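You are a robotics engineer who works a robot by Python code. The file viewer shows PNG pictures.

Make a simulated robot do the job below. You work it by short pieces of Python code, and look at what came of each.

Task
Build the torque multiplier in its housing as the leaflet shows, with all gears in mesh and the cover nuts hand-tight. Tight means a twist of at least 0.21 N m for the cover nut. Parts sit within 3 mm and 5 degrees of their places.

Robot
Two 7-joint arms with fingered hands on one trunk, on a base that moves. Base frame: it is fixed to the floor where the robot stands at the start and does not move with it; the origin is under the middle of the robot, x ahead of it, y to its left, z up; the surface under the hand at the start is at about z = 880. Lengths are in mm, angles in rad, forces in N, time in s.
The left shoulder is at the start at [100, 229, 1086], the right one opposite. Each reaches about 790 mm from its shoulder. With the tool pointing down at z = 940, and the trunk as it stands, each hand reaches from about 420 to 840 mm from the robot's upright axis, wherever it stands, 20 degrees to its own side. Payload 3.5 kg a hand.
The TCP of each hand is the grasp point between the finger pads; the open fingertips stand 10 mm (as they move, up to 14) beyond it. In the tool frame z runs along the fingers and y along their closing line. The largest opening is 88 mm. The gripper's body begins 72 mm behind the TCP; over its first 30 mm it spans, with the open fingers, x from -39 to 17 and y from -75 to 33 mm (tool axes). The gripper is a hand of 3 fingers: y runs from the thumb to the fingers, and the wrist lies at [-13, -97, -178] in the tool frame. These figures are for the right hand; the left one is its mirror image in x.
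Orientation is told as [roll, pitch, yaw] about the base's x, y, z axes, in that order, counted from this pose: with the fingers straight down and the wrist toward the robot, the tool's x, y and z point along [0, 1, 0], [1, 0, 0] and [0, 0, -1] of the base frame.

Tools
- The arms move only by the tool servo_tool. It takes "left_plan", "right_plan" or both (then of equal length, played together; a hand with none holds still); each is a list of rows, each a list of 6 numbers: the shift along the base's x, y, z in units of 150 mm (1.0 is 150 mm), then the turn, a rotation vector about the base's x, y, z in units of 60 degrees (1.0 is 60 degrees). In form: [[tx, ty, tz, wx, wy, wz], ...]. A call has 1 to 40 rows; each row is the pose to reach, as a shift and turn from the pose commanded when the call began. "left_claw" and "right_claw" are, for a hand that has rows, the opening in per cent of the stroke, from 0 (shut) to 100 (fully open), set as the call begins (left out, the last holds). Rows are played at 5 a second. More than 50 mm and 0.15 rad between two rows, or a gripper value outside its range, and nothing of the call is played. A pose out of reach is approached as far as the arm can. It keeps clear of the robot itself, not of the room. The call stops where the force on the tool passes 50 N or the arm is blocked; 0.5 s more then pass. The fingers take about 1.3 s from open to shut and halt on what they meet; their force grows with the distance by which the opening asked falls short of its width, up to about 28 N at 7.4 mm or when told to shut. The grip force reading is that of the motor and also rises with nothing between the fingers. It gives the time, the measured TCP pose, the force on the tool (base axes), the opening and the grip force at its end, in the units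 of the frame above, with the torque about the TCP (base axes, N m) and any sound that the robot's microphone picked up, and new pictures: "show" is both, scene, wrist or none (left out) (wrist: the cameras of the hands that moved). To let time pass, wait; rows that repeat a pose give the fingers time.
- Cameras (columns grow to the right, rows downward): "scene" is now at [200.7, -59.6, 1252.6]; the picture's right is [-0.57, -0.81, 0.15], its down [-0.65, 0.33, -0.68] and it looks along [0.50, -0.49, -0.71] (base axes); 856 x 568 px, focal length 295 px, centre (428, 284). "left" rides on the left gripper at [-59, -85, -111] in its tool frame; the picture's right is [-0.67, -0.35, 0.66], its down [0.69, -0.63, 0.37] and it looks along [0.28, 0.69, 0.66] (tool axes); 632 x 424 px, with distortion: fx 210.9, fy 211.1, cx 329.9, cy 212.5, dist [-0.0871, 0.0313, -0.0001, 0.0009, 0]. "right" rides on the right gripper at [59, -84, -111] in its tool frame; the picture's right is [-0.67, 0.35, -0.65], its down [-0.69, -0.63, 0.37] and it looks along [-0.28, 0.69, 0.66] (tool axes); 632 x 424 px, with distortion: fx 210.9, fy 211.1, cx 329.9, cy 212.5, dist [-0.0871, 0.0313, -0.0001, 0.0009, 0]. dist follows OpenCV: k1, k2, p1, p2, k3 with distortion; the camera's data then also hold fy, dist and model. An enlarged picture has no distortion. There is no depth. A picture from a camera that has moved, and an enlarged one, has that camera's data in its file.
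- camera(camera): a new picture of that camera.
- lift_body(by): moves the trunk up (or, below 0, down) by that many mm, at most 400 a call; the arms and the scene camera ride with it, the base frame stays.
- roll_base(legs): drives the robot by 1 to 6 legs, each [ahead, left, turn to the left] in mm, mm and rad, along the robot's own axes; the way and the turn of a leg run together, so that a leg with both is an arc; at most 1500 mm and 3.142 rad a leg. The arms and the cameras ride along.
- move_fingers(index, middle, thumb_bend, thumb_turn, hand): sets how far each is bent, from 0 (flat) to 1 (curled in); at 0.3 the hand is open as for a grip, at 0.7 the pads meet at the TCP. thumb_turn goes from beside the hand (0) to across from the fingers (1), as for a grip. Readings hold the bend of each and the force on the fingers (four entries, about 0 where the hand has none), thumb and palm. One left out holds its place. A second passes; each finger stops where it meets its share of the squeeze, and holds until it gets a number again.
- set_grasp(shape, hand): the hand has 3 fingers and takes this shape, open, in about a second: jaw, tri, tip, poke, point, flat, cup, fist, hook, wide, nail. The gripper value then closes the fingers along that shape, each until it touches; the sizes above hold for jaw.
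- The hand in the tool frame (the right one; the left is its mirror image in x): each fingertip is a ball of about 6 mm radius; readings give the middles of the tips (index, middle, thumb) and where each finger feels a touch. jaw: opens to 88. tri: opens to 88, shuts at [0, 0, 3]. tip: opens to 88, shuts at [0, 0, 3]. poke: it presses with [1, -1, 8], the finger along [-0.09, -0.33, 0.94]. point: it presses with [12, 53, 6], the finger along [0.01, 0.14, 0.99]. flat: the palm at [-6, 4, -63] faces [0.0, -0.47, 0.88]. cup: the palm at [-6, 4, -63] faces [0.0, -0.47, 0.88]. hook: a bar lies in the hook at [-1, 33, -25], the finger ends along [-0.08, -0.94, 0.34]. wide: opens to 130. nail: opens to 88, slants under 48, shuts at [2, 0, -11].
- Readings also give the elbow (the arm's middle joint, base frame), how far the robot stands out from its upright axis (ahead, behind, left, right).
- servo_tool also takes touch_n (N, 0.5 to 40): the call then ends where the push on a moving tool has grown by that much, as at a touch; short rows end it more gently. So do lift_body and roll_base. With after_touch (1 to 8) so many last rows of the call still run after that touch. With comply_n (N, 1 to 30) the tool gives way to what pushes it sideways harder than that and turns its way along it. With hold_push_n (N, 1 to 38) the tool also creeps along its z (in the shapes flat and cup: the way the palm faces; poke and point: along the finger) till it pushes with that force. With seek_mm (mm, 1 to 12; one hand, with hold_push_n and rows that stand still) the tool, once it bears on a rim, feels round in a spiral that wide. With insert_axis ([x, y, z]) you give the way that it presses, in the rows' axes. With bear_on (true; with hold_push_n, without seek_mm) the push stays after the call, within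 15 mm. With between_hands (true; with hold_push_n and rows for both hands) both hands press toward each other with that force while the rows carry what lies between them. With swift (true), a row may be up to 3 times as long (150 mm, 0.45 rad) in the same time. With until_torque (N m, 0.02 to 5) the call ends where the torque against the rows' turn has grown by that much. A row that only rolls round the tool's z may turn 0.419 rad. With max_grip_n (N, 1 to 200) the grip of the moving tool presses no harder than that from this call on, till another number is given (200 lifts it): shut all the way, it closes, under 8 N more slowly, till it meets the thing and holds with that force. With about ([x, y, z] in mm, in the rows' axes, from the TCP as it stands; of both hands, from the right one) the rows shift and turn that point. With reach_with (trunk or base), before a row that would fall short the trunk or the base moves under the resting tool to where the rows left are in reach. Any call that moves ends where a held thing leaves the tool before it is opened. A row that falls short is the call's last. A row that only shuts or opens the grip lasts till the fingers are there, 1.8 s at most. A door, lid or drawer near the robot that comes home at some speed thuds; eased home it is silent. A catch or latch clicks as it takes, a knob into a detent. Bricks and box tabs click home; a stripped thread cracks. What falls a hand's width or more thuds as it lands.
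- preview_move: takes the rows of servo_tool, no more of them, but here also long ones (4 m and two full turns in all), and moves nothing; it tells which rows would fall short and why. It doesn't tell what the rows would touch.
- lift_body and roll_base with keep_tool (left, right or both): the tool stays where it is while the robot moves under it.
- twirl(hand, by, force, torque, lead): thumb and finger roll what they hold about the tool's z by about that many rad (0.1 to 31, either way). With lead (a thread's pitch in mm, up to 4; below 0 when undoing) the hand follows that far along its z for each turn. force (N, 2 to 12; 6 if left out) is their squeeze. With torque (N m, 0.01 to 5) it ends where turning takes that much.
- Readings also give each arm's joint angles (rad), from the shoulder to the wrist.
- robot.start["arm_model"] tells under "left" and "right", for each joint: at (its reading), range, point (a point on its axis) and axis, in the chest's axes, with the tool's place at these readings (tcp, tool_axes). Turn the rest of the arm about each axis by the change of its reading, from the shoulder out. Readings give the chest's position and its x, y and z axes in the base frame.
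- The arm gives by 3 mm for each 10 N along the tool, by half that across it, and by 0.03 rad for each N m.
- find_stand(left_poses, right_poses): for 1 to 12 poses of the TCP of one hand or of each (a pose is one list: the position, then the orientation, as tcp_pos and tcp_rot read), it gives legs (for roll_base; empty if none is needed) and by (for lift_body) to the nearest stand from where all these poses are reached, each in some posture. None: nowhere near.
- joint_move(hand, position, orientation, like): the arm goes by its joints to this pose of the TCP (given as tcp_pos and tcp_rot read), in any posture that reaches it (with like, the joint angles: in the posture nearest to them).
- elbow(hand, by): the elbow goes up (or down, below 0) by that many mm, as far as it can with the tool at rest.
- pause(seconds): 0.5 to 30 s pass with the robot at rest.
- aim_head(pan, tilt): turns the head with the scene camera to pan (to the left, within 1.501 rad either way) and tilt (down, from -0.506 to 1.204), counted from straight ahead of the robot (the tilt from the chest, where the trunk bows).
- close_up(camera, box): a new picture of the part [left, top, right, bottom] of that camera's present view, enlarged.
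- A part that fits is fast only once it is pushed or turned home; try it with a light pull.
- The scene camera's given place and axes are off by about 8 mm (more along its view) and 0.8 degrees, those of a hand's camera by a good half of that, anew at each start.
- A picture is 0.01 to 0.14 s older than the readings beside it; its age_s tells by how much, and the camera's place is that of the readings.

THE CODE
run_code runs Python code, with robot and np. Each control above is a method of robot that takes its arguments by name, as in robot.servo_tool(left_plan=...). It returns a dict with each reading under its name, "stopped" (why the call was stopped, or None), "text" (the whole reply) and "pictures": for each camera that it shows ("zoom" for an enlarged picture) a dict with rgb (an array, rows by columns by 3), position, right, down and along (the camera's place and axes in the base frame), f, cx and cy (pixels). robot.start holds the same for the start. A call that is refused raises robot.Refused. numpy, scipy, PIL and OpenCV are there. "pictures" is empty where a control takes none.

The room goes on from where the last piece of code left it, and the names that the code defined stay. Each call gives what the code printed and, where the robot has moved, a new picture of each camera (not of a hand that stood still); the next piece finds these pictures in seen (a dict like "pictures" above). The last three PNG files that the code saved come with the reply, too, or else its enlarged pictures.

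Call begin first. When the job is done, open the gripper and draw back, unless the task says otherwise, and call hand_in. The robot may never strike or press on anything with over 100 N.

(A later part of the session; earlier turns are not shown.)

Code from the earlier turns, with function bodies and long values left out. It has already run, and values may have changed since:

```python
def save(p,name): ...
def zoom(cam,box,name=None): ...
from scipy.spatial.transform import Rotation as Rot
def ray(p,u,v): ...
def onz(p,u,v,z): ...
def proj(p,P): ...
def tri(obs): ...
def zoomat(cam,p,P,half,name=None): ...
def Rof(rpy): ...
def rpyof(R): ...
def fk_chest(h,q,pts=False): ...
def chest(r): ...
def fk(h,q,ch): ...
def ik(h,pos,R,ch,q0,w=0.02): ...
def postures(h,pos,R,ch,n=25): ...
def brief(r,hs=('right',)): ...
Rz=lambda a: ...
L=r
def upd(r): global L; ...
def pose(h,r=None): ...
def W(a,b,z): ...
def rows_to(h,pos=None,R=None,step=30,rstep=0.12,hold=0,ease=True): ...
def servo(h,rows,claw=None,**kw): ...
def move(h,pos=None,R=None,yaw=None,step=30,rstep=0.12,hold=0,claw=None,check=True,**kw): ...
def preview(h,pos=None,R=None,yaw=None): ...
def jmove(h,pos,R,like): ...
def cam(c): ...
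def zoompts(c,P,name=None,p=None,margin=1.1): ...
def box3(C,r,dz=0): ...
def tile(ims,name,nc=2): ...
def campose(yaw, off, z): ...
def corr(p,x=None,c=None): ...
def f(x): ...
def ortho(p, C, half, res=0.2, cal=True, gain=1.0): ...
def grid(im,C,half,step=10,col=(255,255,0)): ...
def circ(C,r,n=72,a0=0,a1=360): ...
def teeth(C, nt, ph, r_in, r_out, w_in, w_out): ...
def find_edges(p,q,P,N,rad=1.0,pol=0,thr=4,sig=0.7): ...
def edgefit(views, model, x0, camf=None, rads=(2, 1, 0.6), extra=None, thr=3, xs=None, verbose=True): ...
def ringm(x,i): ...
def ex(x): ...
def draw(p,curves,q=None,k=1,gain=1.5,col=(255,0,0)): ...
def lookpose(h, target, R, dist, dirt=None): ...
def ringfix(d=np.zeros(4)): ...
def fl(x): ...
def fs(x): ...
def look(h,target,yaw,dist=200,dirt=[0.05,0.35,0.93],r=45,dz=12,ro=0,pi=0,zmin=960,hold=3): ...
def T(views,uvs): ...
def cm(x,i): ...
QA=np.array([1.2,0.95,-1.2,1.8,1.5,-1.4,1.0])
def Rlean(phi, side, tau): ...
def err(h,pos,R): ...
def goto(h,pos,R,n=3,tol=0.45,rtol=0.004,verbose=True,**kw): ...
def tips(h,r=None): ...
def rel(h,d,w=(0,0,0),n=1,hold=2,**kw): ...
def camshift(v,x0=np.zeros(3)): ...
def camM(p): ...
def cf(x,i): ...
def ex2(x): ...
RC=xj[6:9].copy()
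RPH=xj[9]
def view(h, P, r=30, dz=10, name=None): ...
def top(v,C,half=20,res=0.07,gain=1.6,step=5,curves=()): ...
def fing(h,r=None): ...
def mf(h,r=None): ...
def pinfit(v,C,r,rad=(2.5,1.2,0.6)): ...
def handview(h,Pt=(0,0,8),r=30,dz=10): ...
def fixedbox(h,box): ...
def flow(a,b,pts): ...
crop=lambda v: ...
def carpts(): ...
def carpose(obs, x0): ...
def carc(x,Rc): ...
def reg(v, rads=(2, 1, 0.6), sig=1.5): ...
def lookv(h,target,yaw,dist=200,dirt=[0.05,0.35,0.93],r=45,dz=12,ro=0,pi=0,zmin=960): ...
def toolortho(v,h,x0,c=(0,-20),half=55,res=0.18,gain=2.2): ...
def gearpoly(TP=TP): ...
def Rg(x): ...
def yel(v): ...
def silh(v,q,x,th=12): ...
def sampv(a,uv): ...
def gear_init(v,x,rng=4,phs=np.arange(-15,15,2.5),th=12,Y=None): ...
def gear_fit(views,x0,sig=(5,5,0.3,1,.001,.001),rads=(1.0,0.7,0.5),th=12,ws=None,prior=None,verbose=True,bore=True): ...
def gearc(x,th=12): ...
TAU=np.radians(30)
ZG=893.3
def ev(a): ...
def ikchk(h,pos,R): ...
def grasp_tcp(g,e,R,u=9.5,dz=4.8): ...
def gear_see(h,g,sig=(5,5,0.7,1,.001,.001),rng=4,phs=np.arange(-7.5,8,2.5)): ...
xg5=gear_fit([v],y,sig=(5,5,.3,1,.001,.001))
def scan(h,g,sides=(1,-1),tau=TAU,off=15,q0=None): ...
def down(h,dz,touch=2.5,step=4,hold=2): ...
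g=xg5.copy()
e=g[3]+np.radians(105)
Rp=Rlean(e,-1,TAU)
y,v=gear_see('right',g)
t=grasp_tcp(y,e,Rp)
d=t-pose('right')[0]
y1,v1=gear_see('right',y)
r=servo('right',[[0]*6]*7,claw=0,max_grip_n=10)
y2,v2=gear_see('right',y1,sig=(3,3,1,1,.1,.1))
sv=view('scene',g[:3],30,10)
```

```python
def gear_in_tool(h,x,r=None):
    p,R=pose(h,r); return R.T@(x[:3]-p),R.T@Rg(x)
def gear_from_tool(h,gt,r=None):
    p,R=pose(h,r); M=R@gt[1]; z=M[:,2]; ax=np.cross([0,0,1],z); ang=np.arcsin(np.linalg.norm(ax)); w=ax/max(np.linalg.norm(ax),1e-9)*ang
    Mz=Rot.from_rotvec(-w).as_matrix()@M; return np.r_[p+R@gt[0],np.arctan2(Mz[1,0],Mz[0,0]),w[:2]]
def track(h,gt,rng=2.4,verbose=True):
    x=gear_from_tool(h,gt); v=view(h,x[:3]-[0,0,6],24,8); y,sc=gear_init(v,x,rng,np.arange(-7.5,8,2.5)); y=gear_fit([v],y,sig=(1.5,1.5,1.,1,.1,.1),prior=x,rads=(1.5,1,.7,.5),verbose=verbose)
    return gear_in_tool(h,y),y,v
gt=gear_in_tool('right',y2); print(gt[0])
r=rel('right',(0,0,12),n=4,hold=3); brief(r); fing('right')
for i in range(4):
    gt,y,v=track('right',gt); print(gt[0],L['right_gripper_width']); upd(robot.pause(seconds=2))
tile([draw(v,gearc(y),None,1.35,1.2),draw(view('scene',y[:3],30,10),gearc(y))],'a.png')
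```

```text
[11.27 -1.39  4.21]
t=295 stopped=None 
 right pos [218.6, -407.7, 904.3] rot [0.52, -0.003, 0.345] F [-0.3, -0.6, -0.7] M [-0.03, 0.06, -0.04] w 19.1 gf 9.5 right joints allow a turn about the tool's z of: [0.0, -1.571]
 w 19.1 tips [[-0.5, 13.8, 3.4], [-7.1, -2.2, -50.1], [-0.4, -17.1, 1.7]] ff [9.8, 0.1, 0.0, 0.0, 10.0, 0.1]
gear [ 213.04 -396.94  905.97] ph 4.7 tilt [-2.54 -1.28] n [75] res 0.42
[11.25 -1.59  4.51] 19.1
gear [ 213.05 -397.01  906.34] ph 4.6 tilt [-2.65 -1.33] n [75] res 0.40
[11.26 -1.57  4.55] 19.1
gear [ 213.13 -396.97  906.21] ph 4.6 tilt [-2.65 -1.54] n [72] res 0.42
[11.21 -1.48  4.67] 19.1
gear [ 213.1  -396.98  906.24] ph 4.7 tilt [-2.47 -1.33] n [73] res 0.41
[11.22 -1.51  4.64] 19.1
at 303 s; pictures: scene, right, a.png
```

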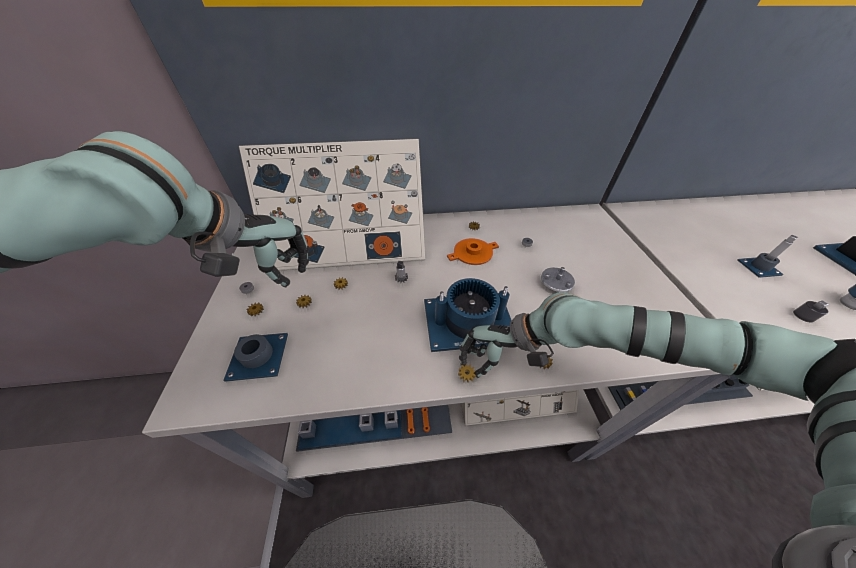

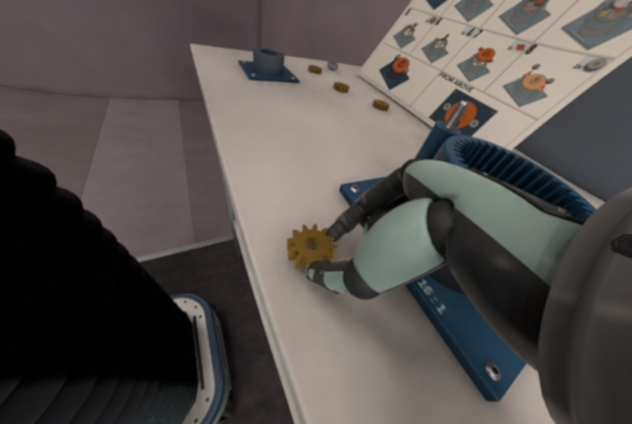

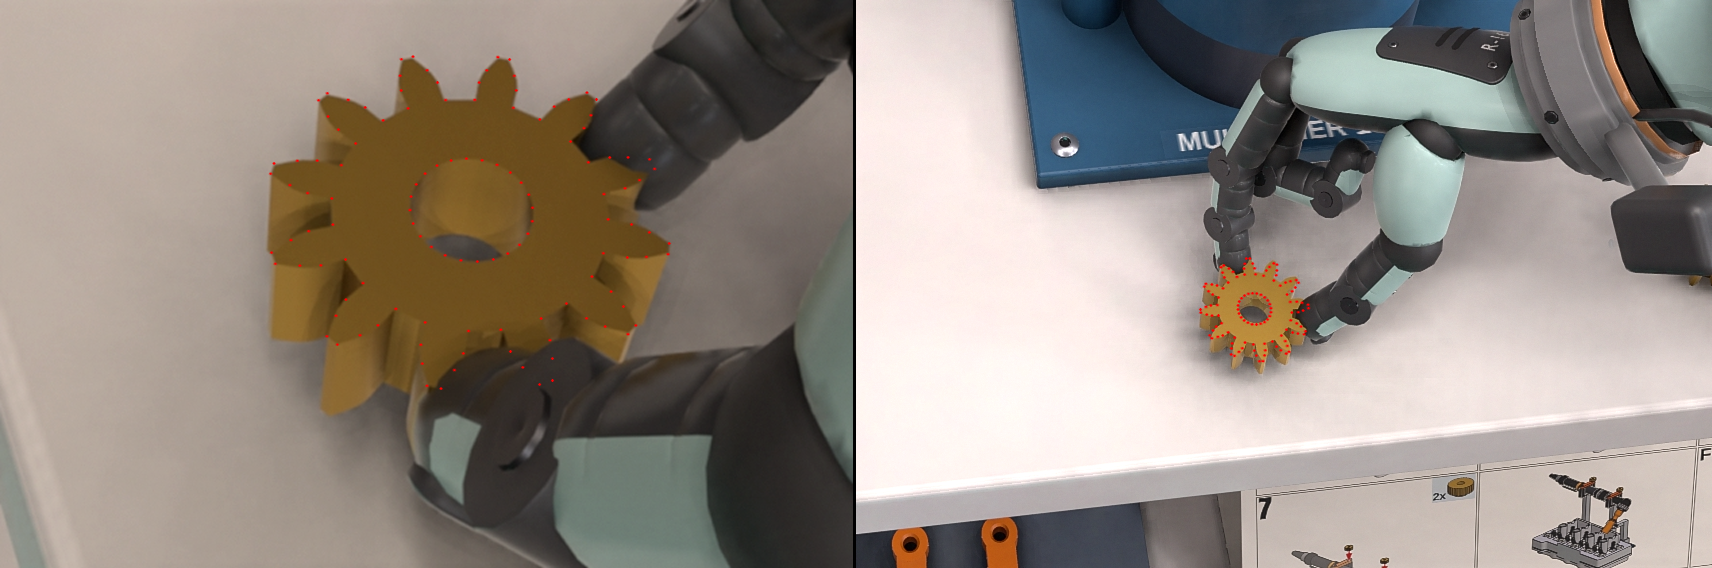

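```python
def planet_target(phi,near):
    # gear centre (xy) and the tooth phase nearest to 'near' for a pin at angle phi
    g=RPH+np.round((phi-RPH)/np.radians(10))*np.radians(10); th=g-2*(phi-g)
    th+=np.round((near-th)/np.radians(30))*np.radians(30)
    return RC[:2]+30*ev(phi)[:2],th
def tcp_for(gt,pos,ph):
    R=Rz(ph)@gt[1].T; return np.array(pos)-R@gt[0],R
def measure(h,gt,scene=True,name='a.png',extra=[]):
    vw=reg(view(h,RC,56,3)); s=vw['shift']
    gt,y,v=track(h,gt,verbose=False); y=y.copy(); y[:3]+=s; v=dict(v); v['position']=v['position']+s
    ims=[draw(v,gearc(y)+ringfix()[:1]+extra,None,1.35,1.4),draw(vw,gearc(y)+ringfix()[:1]+extra,None,1.35,1.4)]
    print('shift',s,'in hand',gt[0],'gear',y[:3],'ph %.1f'%np.degrees(y[3]),'tilt',np.degrees(y[4:]))
    if scene:
        sv=reg(view('scene',RC,56,10)); y2=gear_fit([v,sv],y,sig=(1,1,1,1,.05,.05),ws=[1,1.5]); ims.append(draw(sv,gearc(y2)+ringfix()[:1]+extra,None,1,1.4)); measure.y2=y2
    tile(ims,name); return gt,y
def polar(y): d=y[:2]-RC[:2]; return np.hypot(*d),np.degrees(np.arctan2(d[1],d[0]))
phi=np.radians(95); ph_rel=y[3]-e   # gear phase relative to the outward direction at the pick
c,th=planet_target(phi,phi+ph_rel); print(c,np.degrees(th))
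t,Rt=tcp_for(gt,np.r_[c-5.5*ev(phi)[:2],967+12+12],th); ikchk('right',t,Rt)
p=pose('right')[0]; r=move('right',[p[0],p[1],1030],step=20)
print(preview('right',[t[0],t[1],1030],Rt)[:60])
r=move('right',[t[0],t[1],1030],Rt,step=20,hold=1); r=down('right',pose('right')[0][2]-t[2]); brief(r)
gt,y=measure('right',gt); print(polar(y))
```

```text
[ 322.73 -445.61] -12.46555097445202
ik [ 0.7   0.86 -0.51  1.73  1.72 -1.22  0.74] 0.0 margin 0.78 elbow [ -41.6  -633.22 1076.67]
every row is in reach
right fingertips at the last pose, as 
t=309 stopped=None 
 right pos [327.2, -463.1, 987.8] rot [0.57, 0.002, 0.05] F [-0.7, 0.2, -0.5] M [-0.04, 0.0, -0.02] w 19.1 gf 9.9 right joints allow a turn about the tool's z of: [2.269, -1.571]
shift [-0.37  0.23  0.64] in hand [10.99 -1.24  4.72] gear [ 325.01 -451.15  990.4 ] ph -11.8 tilt [-1.62  0.22]
gear [ 325.36 -451.02  989.88] ph -11.7 tilt [-1.63  0.17] n [73, 81] res 0.39
(np.float64(24.352478185242827), np.float64(90.78736029051632))
at 309 s; pictures: scene, right, a.png
```

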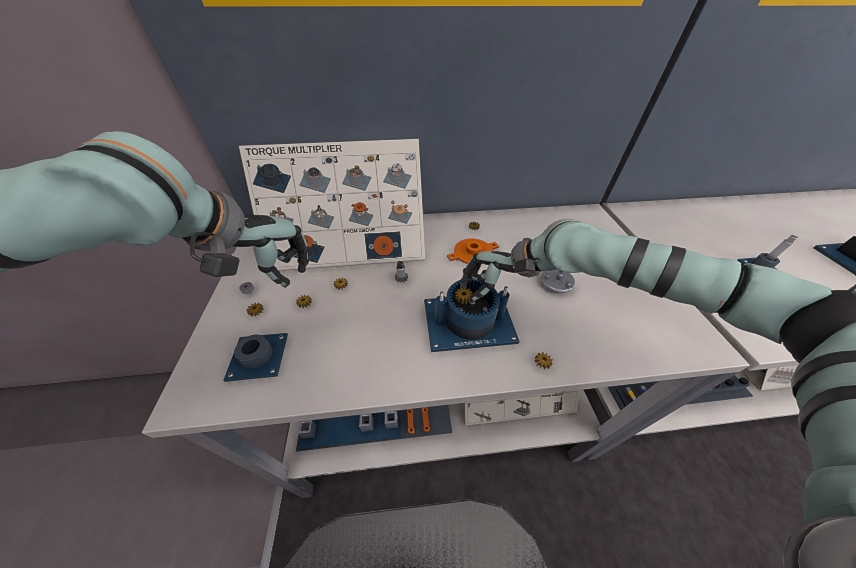

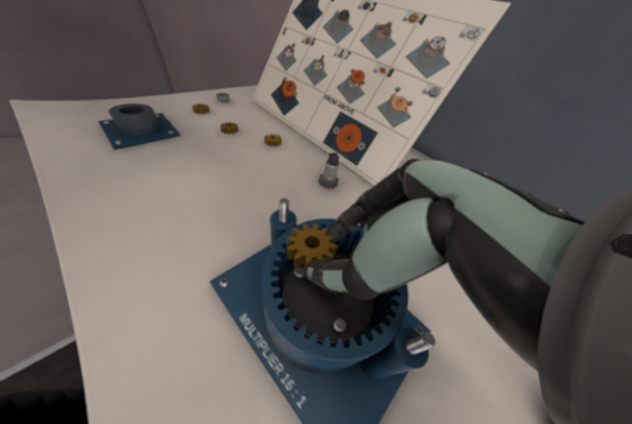

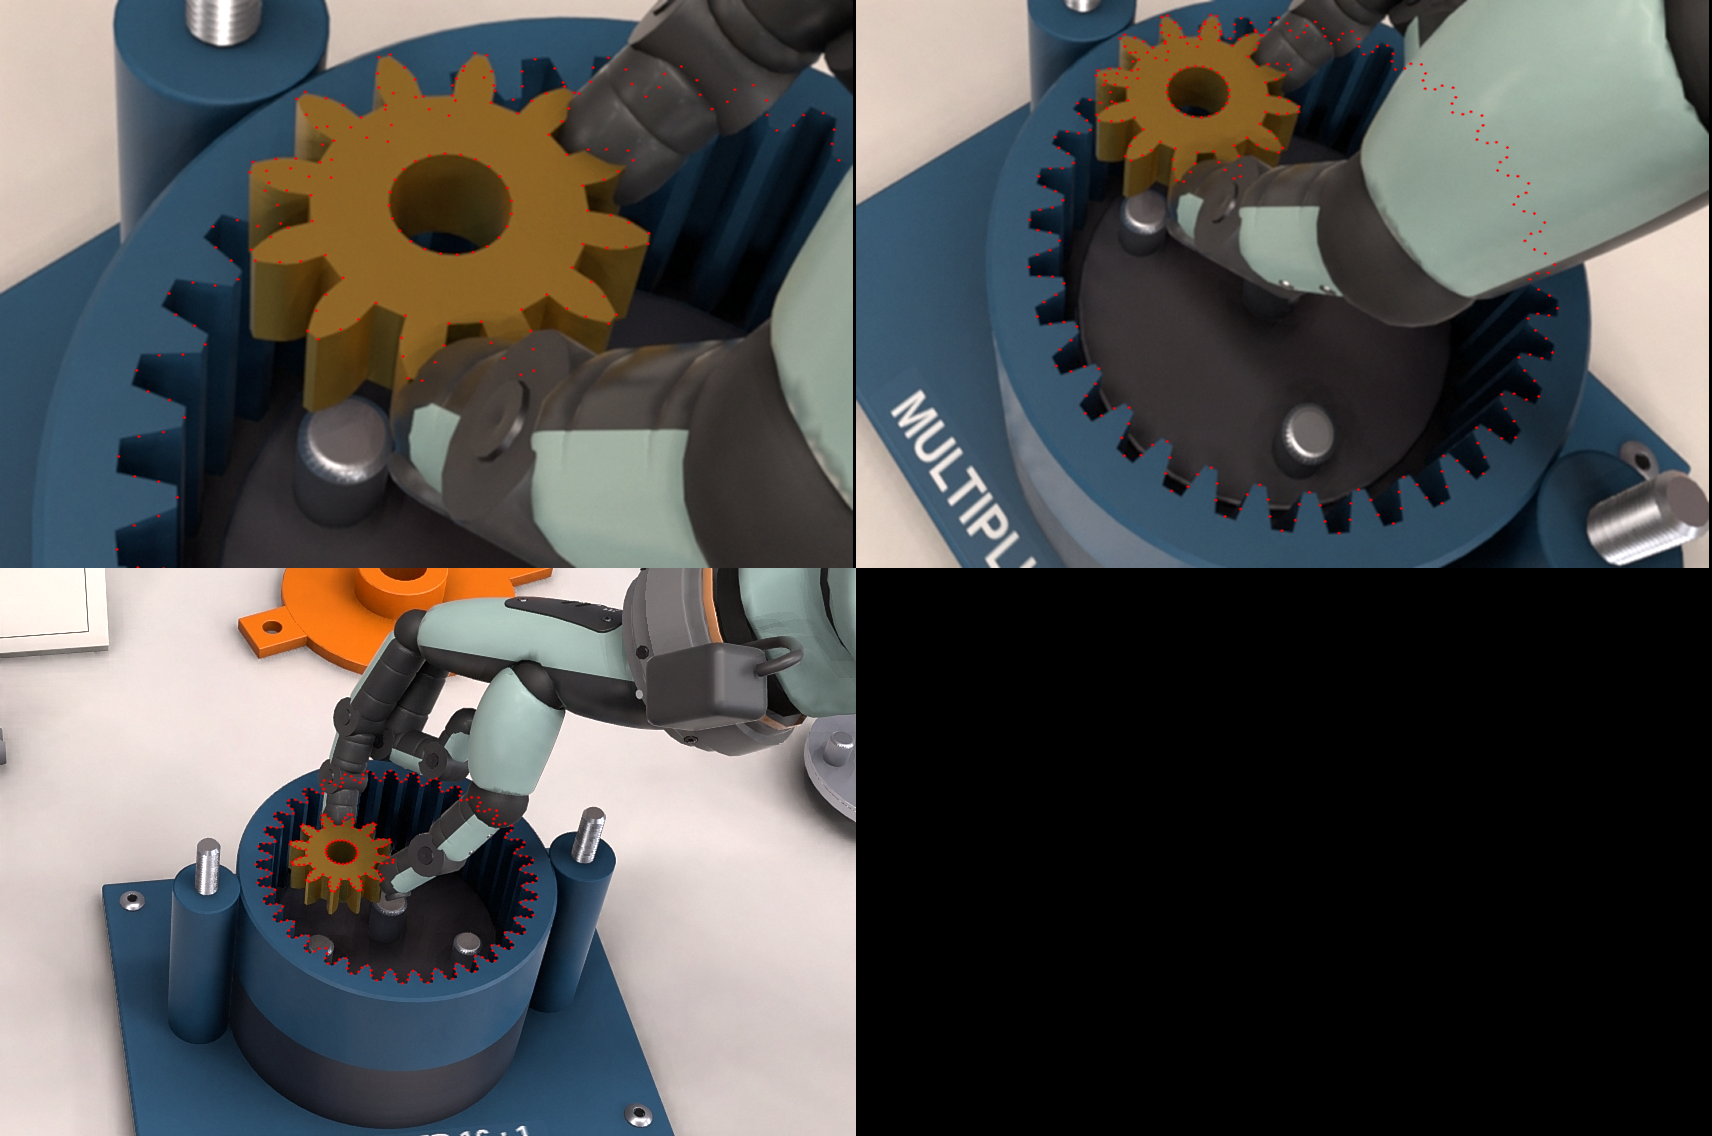

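```python
def correct(h,gt,y,pos,ph,touch=2.0,step=3,gain=1.0):
    Rw=Rz(ph)@Rg(y).T; lever=pose(h)[1]@gt[0]; d=np.array(pos)-y[:3]-(Rw@lever-lever); w=Rot.from_matrix(Rw).as_rotvec()
    print('correct d',d,'w',np.degrees(w))
    n=int(max(1,np.ceil(np.linalg.norm(d)/step),np.ceil(np.linalg.norm(w)/0.03)))
    r=rel(h,d*gain,w*gain,n=n,hold=3,**({'touch_n':touch} if touch else {})); print('  ->',r['stopped'] and r['stopped'][:60],mf(h),r[h+'_finger forces']); return r
y=(y+measure.y2)/2
r=correct('right',gt,y,np.r_[c-5.5*ev(phi)[:2],980],th); gt,y=measure('right',gt,scene=False)
r=correct('right',gt,y,np.r_[c-5.5*ev(phi)[:2],964],th); gt,y=measure('right',gt); print(polar(y))
```

```text
correct d [ -2.11   0.03 -10.47] w [ 1.62 -0.21 -0.7 ]
  -> None [ 0.15  0.18 -0.66] [10.9, 0.0, 0.0, 0.0, 11.1, 0.0]
shift [ 0.18 -0.59 -0.48] in hand [10.35 -1.64  4.64] gear [ 322.45 -451.09  980.5 ] ph -10.9 tilt [-1.21 -1.21]
correct d [  0.4   -0.01 -16.77] w [ 1.22  1.19 -1.57]
  -> None [-0.07  0.13 -0.58] [10.8, 0.0, 0.1, 0.0, 10.9, 0.1]
shift [-0.46  0.91  0.22] in hand [10.93 -1.29  4.7 ] gear [ 324.01 -450.77  963.55] ph -14.2 tilt [0.41 1.16]
gear [ 324.41 -450.62  962.94] ph -14.0 tilt [0.5  1.08] n [75, 61] res 0.39
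(np.float64(24.76182641961215), np.float64(93.08993408345671))
at 313 s; pictures: scene, right, a.png
```

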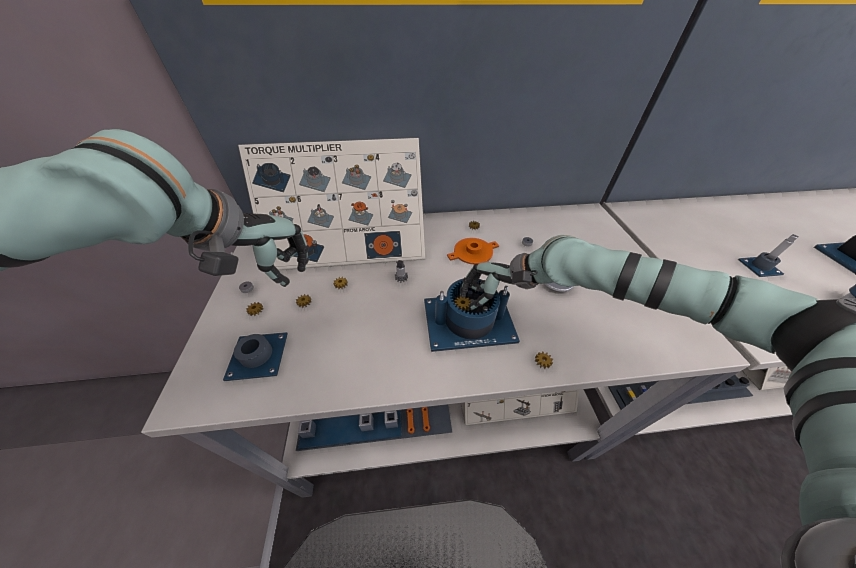

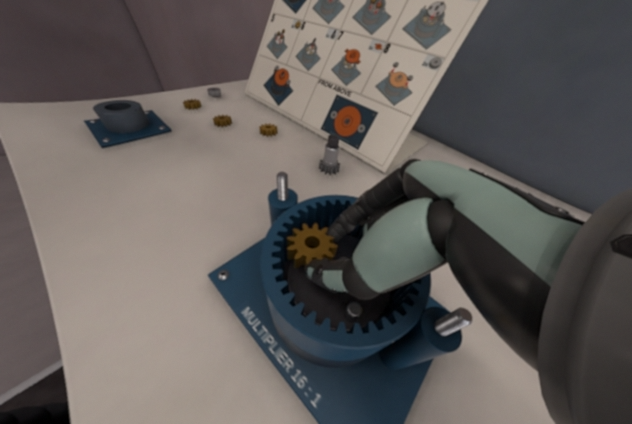

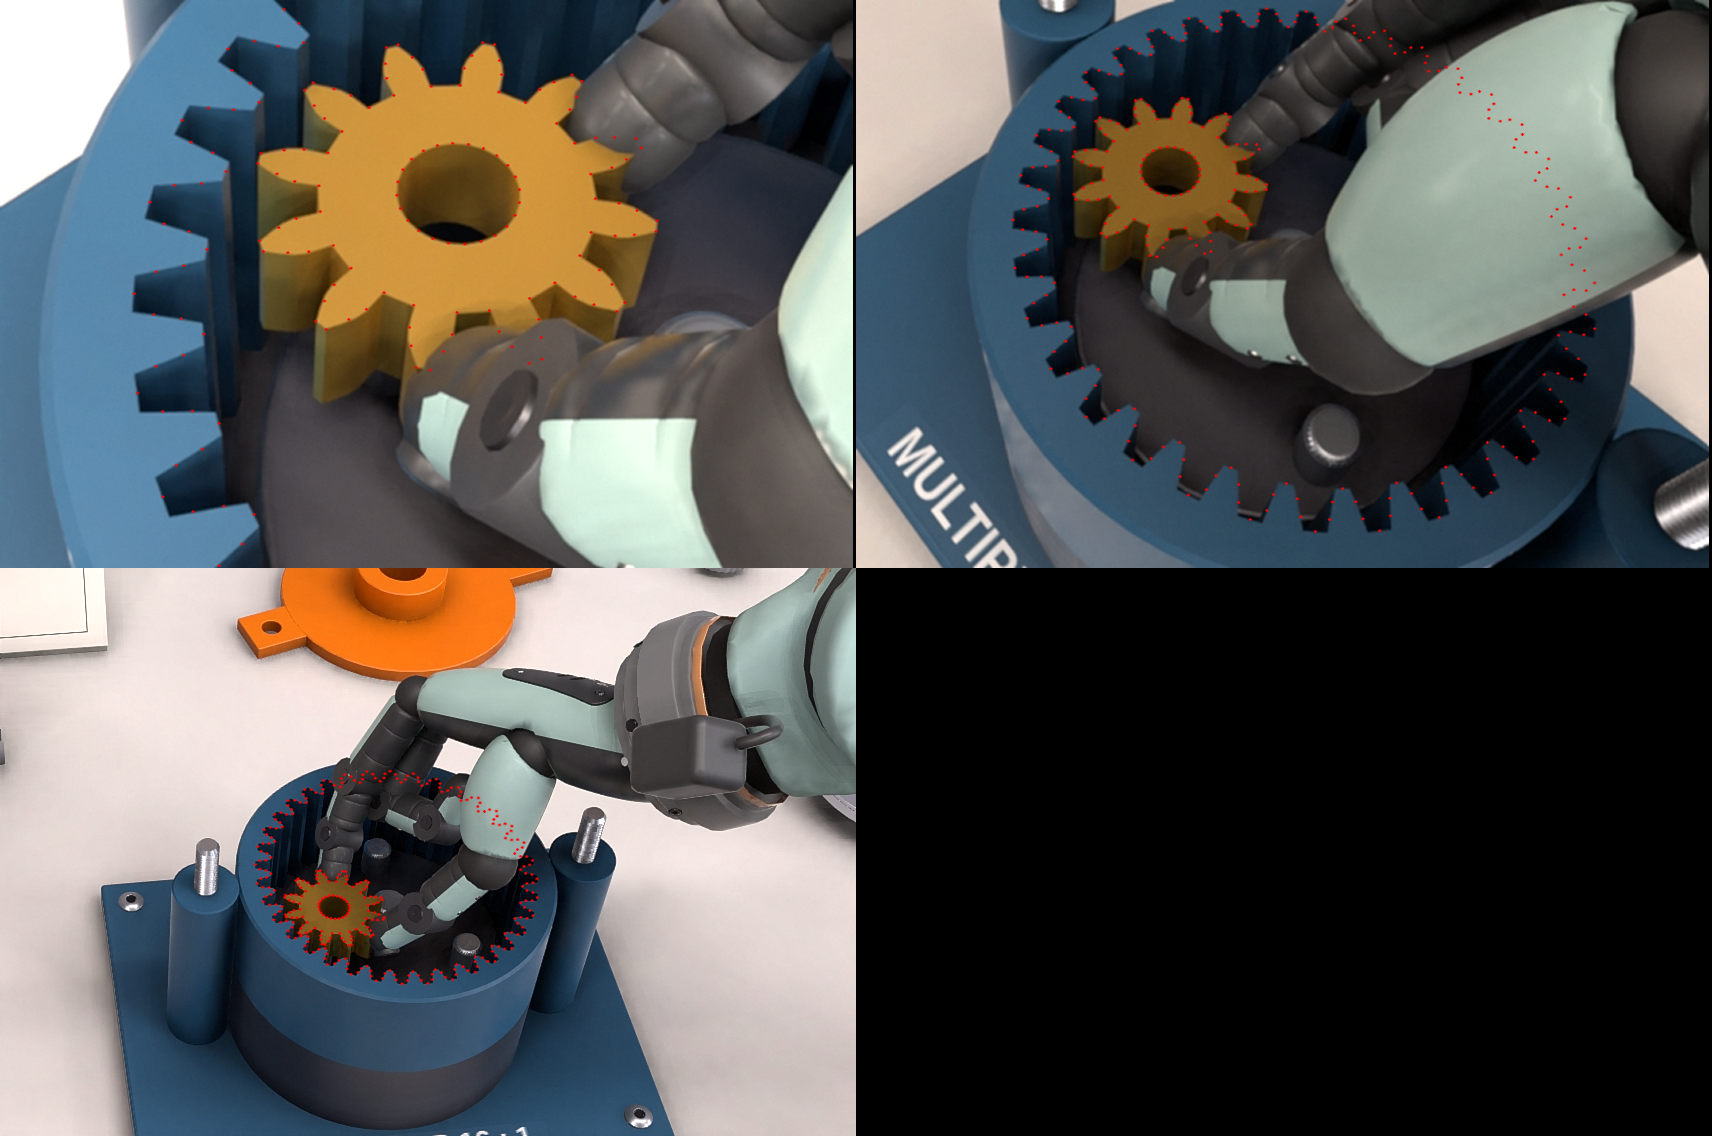

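```python
def correct(h,gt,y,pos,ph,touch=2.0,step=3,gw=0.5):
    w=Rot.from_matrix(Rz(ph)@Rg(y).T).as_rotvec()*gw; Rw=Rot.from_rotvec(w).as_matrix(); lever=pose(h)[1]@gt[0]; d=np.array(pos)-y[:3]-(Rw@lever-lever)
    print('correct d',d,'w',np.degrees(w))
    n=int(max(1,np.ceil(np.linalg.norm(d)/step),np.ceil(np.linalg.norm(w)/0.03)))
    r=rel(h,d,w,n=n,hold=3,**({'touch_n':touch} if touch else {})); print('  ->',r['stopped'] and r['stopped'][:60],mf(h),r[h+'_finger forces']); return r
y=(y+measure.y2)/2
r=correct('right',gt,y,np.r_[c,961],th,step=1.5); gt,y=measure('right',gt); print(polar(y),y[:2]-c,measure.y2[:2]-c)
```

```text
correct d [-1.29  5.1  -2.19] w [-0.22 -0.56  0.82]
  -> None [ 0.02  0.05 -0.39] [10.8, 0.1, 0.1, 0.0, 11.0, 0.0]
shift [ 0.45 -0.42  0.21] in hand [10.88 -1.24  4.79] gear [ 322.23 -445.79  959.89] ph -13.5 tilt [0.31 0.64]
gear [ 322.55 -445.67  959.39] ph -13.4 tilt [0.16 0.47] n [64, 54] res 0.30
(np.float64(29.86866974409945), np.float64(95.97419535348918)) [-0.49 -0.18] [-0.17 -0.06]
at 315 s; pictures: scene, right, a.png
```

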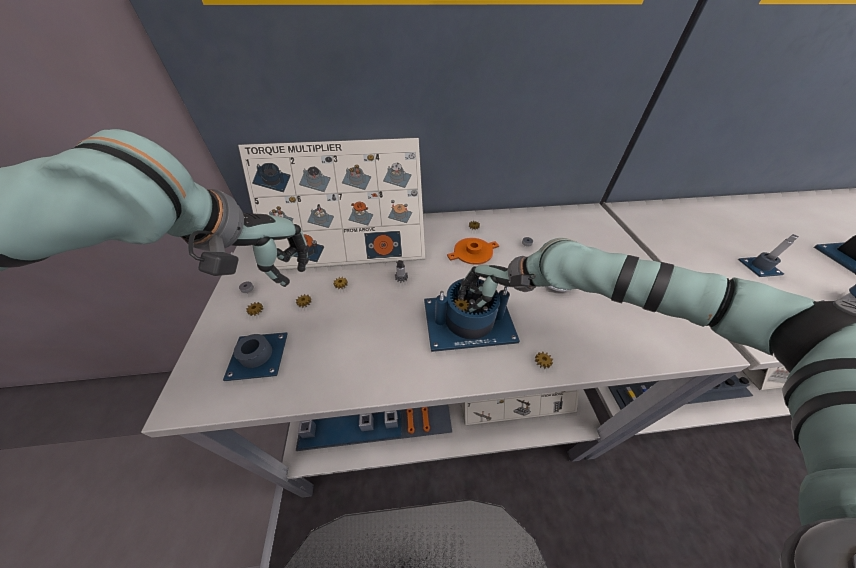

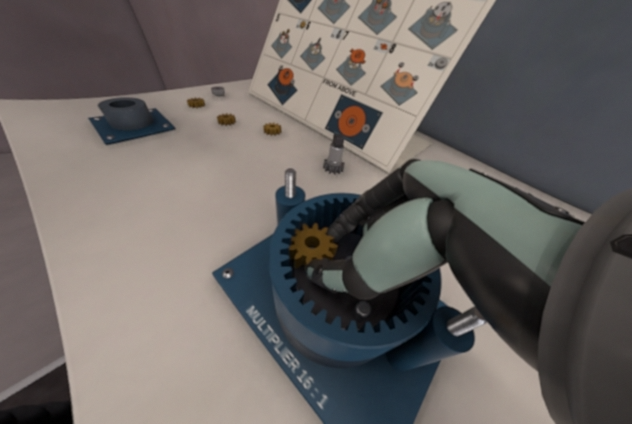

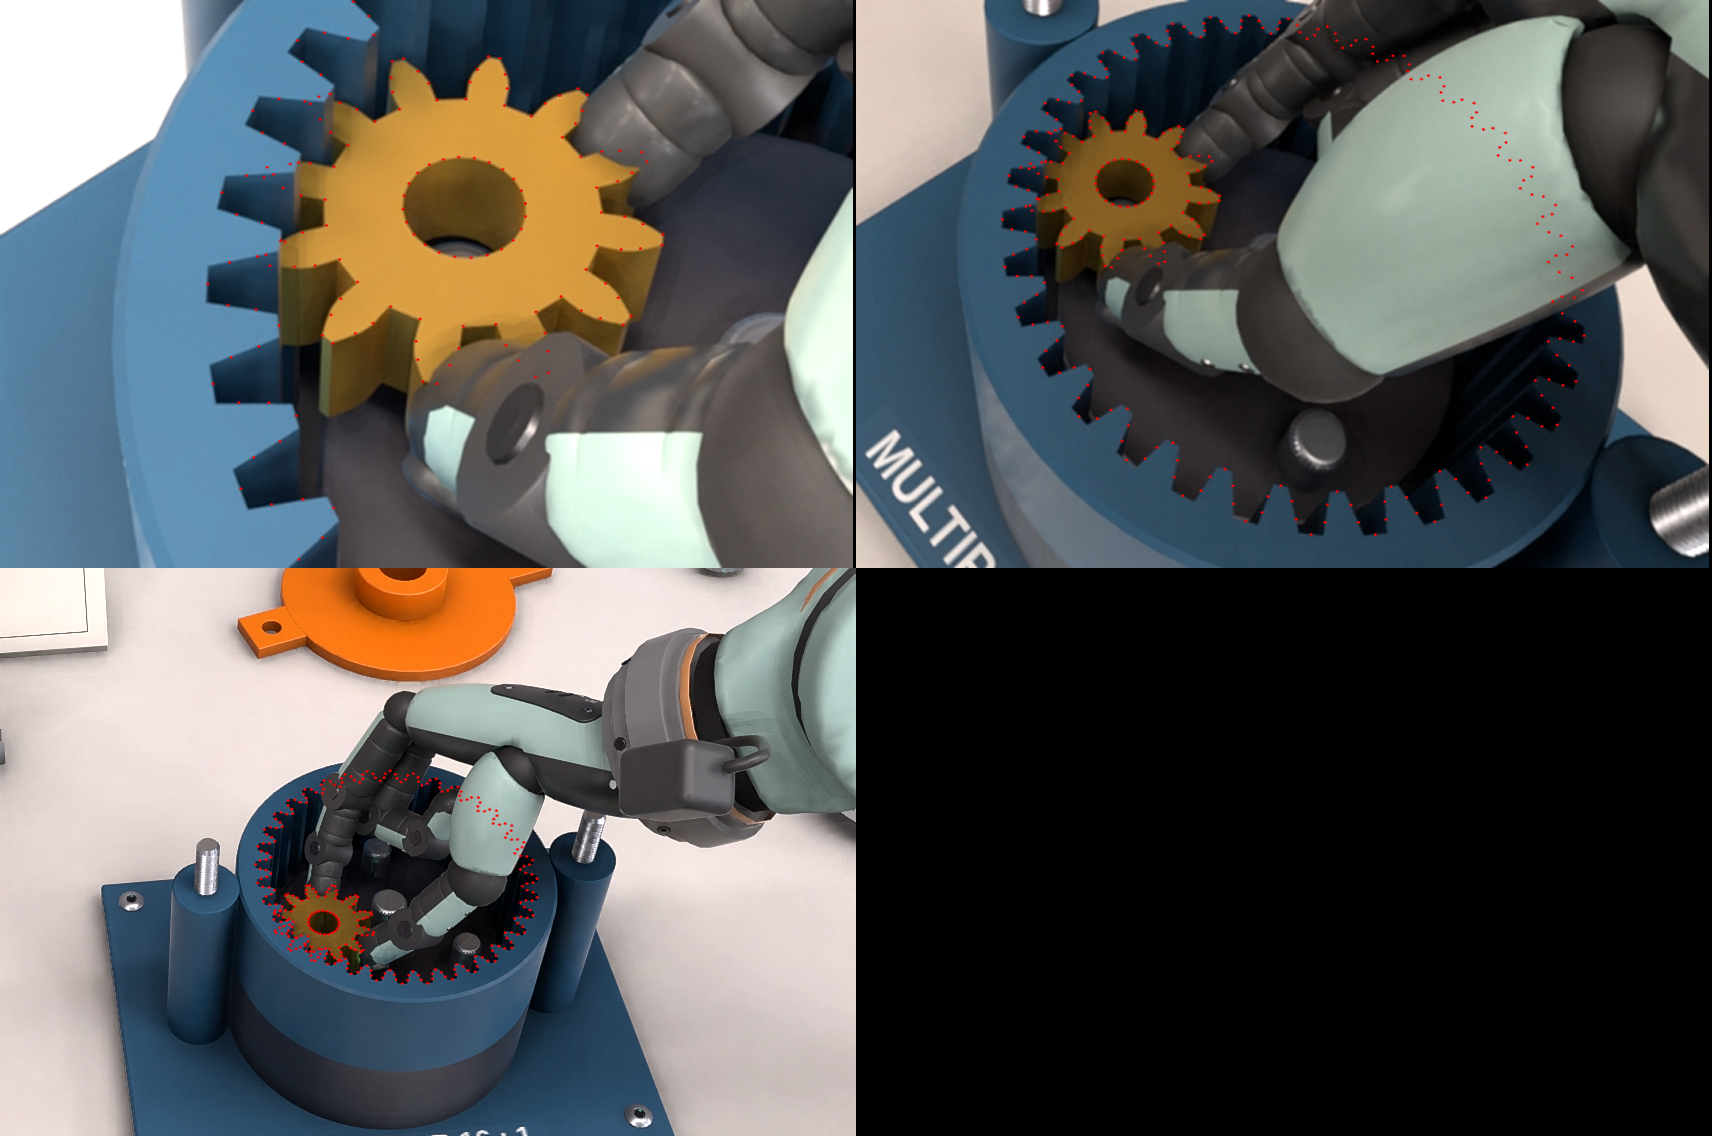

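```python
def steps(h,n,dz=1.5,fz=1.2,fxy=3):
    for i in range(n):
        r=rel(h,(0,0,-dz),hold=3); F=mf(h); print(r[h+'_tcp_pos'],F,r[h+'_finger forces'],r[h+'_gripper_width'])
        if F[2]>fz or np.linalg.norm(F[:2])>fxy or r['stopped']: return False
    return True
steps('right',5)
gt,y=measure('right',gt); print(polar(y),y[:2]-c)
```

```text
[323.8, -456.6, 957.0] [ 0.02 -0.31 -0.56] [10.7, 0.0, 0.0, 0.1, 11.0, 0.0] 19.0
[322.1, -457.5, 955.5] [ 0.42 -0.04 -0.23] [11.0, 0.1, 0.0, 0.0, 10.9, 0.0] 19.0
[322.3, -457.7, 955.0] [ 0.26 -0.14  0.24] [11.0, 0.0, 0.0, 0.0, 11.0, 0.0] 19.0
[323.5, -456.5, 952.7] [ 0.48  0.34 -0.23] [11.6, 0.0, 0.1, 0.0, 10.9, 0.0] 19.0
[324.5, -456.4, 951.0] [ 0.22  0.08 -0.26] [11.4, 0.1, 0.0, 0.1, 11.2, 0.0] 19.0
shift [-0.3  -1.27  0.15] in hand [10.5  -1.24  4.52] gear [ 322.78 -446.51  953.53] ph -12.1 tilt [ 1.99 -0.21]
gear [ 323.05 -446.41  953.11] ph -12.0 tilt [ 2.03 -0.22] n [69, 49] res 0.33
(np.float64(29.098758444789187), np.float64(95.03807062609367)) [ 0.06 -0.9 ]
at 319 s; pictures: scene, right, a.png
```

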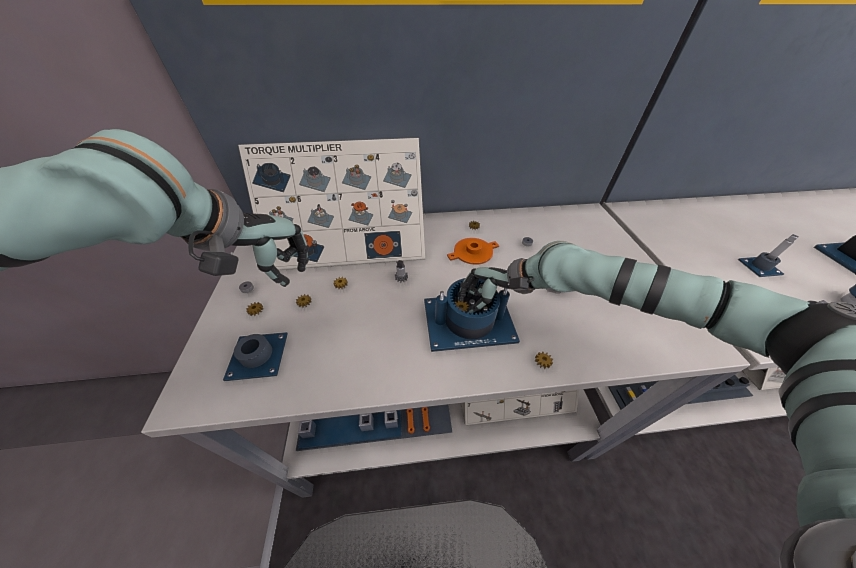

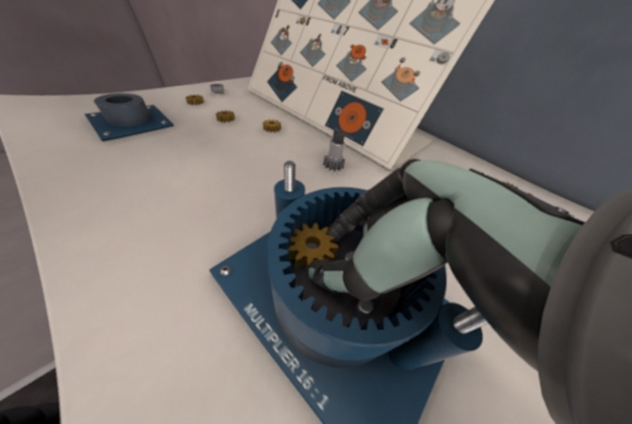

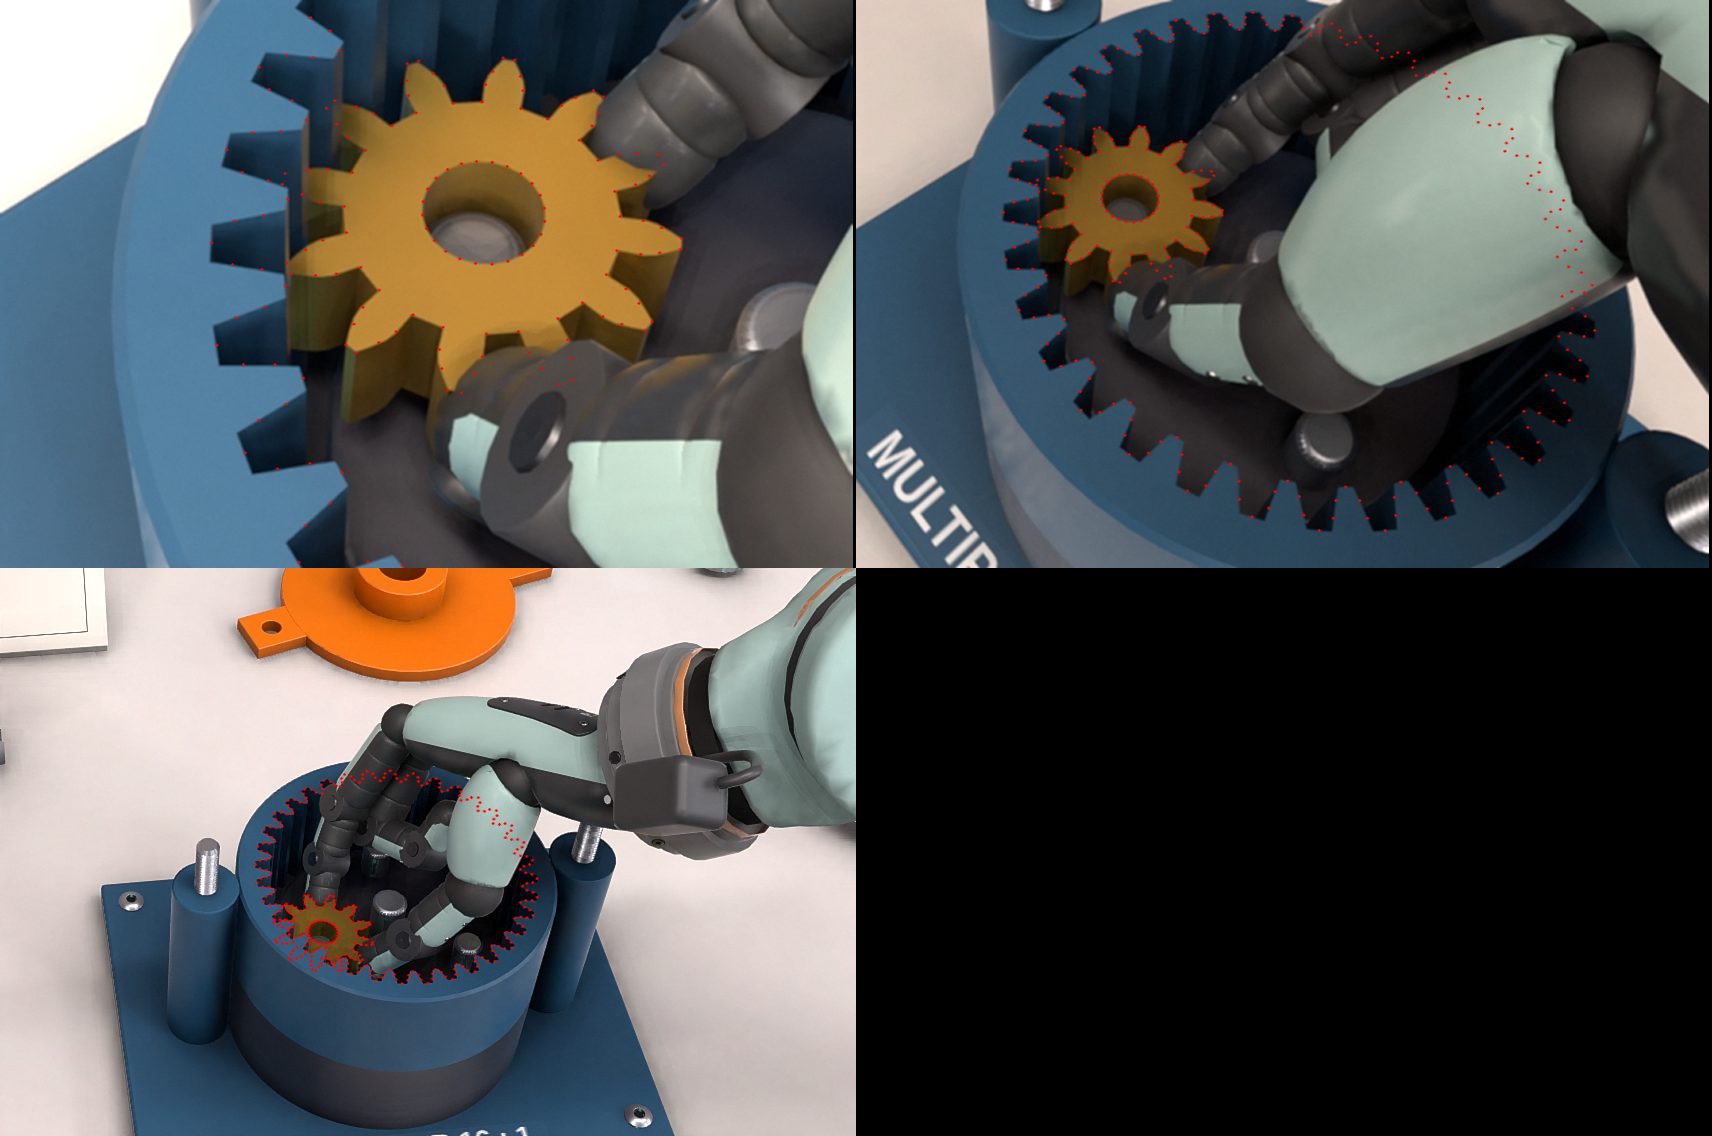

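```python
rel('right',(0,0.4,0),hold=0)
steps('right',6)
gt,y=measure('right',gt); print(polar(y),y[:2]-c)
```

```text
[324.5, -456.0, 949.3] [ 0.25  0.19 -0.46] [10.8, 0.1, 0.0, 0.0, 10.9, 0.0] 19.3
[324.5, -456.3, 948.5] [-0.05 -0.28 -0.67] [10.3, 0.0, 0.1, 0.0, 11.1, 0.0] 19.3
[324.5, -457.2, 947.4] [-0.27 -0.28 -0.82] [10.4, 0.1, 0.0, 0.1, 10.9, 0.1] 19.3
[324.7, -457.4, 944.2] [-0.11 -0.8  -0.49] [10.3, 0.0, 0.0, 0.1, 11.8, 0.0] 18.5
[324.3, -456.9, 943.8] [-0.15 -1.97  0.04] [11.3, 0.0, 0.0, 0.0, 11.6, 0.0] 18.5
[322.3, -456.6, 944.1] [-0.41 -1.1   3.34] [12.3, 0.0, 0.0, 0.1, 11.8, 0.0] 18.5
shift [ 1.38 -0.06 -0.36] in hand [11.17 -0.97  4.2 ] gear [ 322.5  -445.14  946.78] ph -13.0 tilt [ 0.65 -0.  ]
gear [ 322.7  -445.08  946.5 ] ph -12.9 tilt [ 0.48 -0.06] n [59, 35] res 0.38
(np.float64(30.486075039595104), np.float64(95.34217479245011)) [-0.22  0.47]
at 326 s; pictures: scene, right, a.png
```

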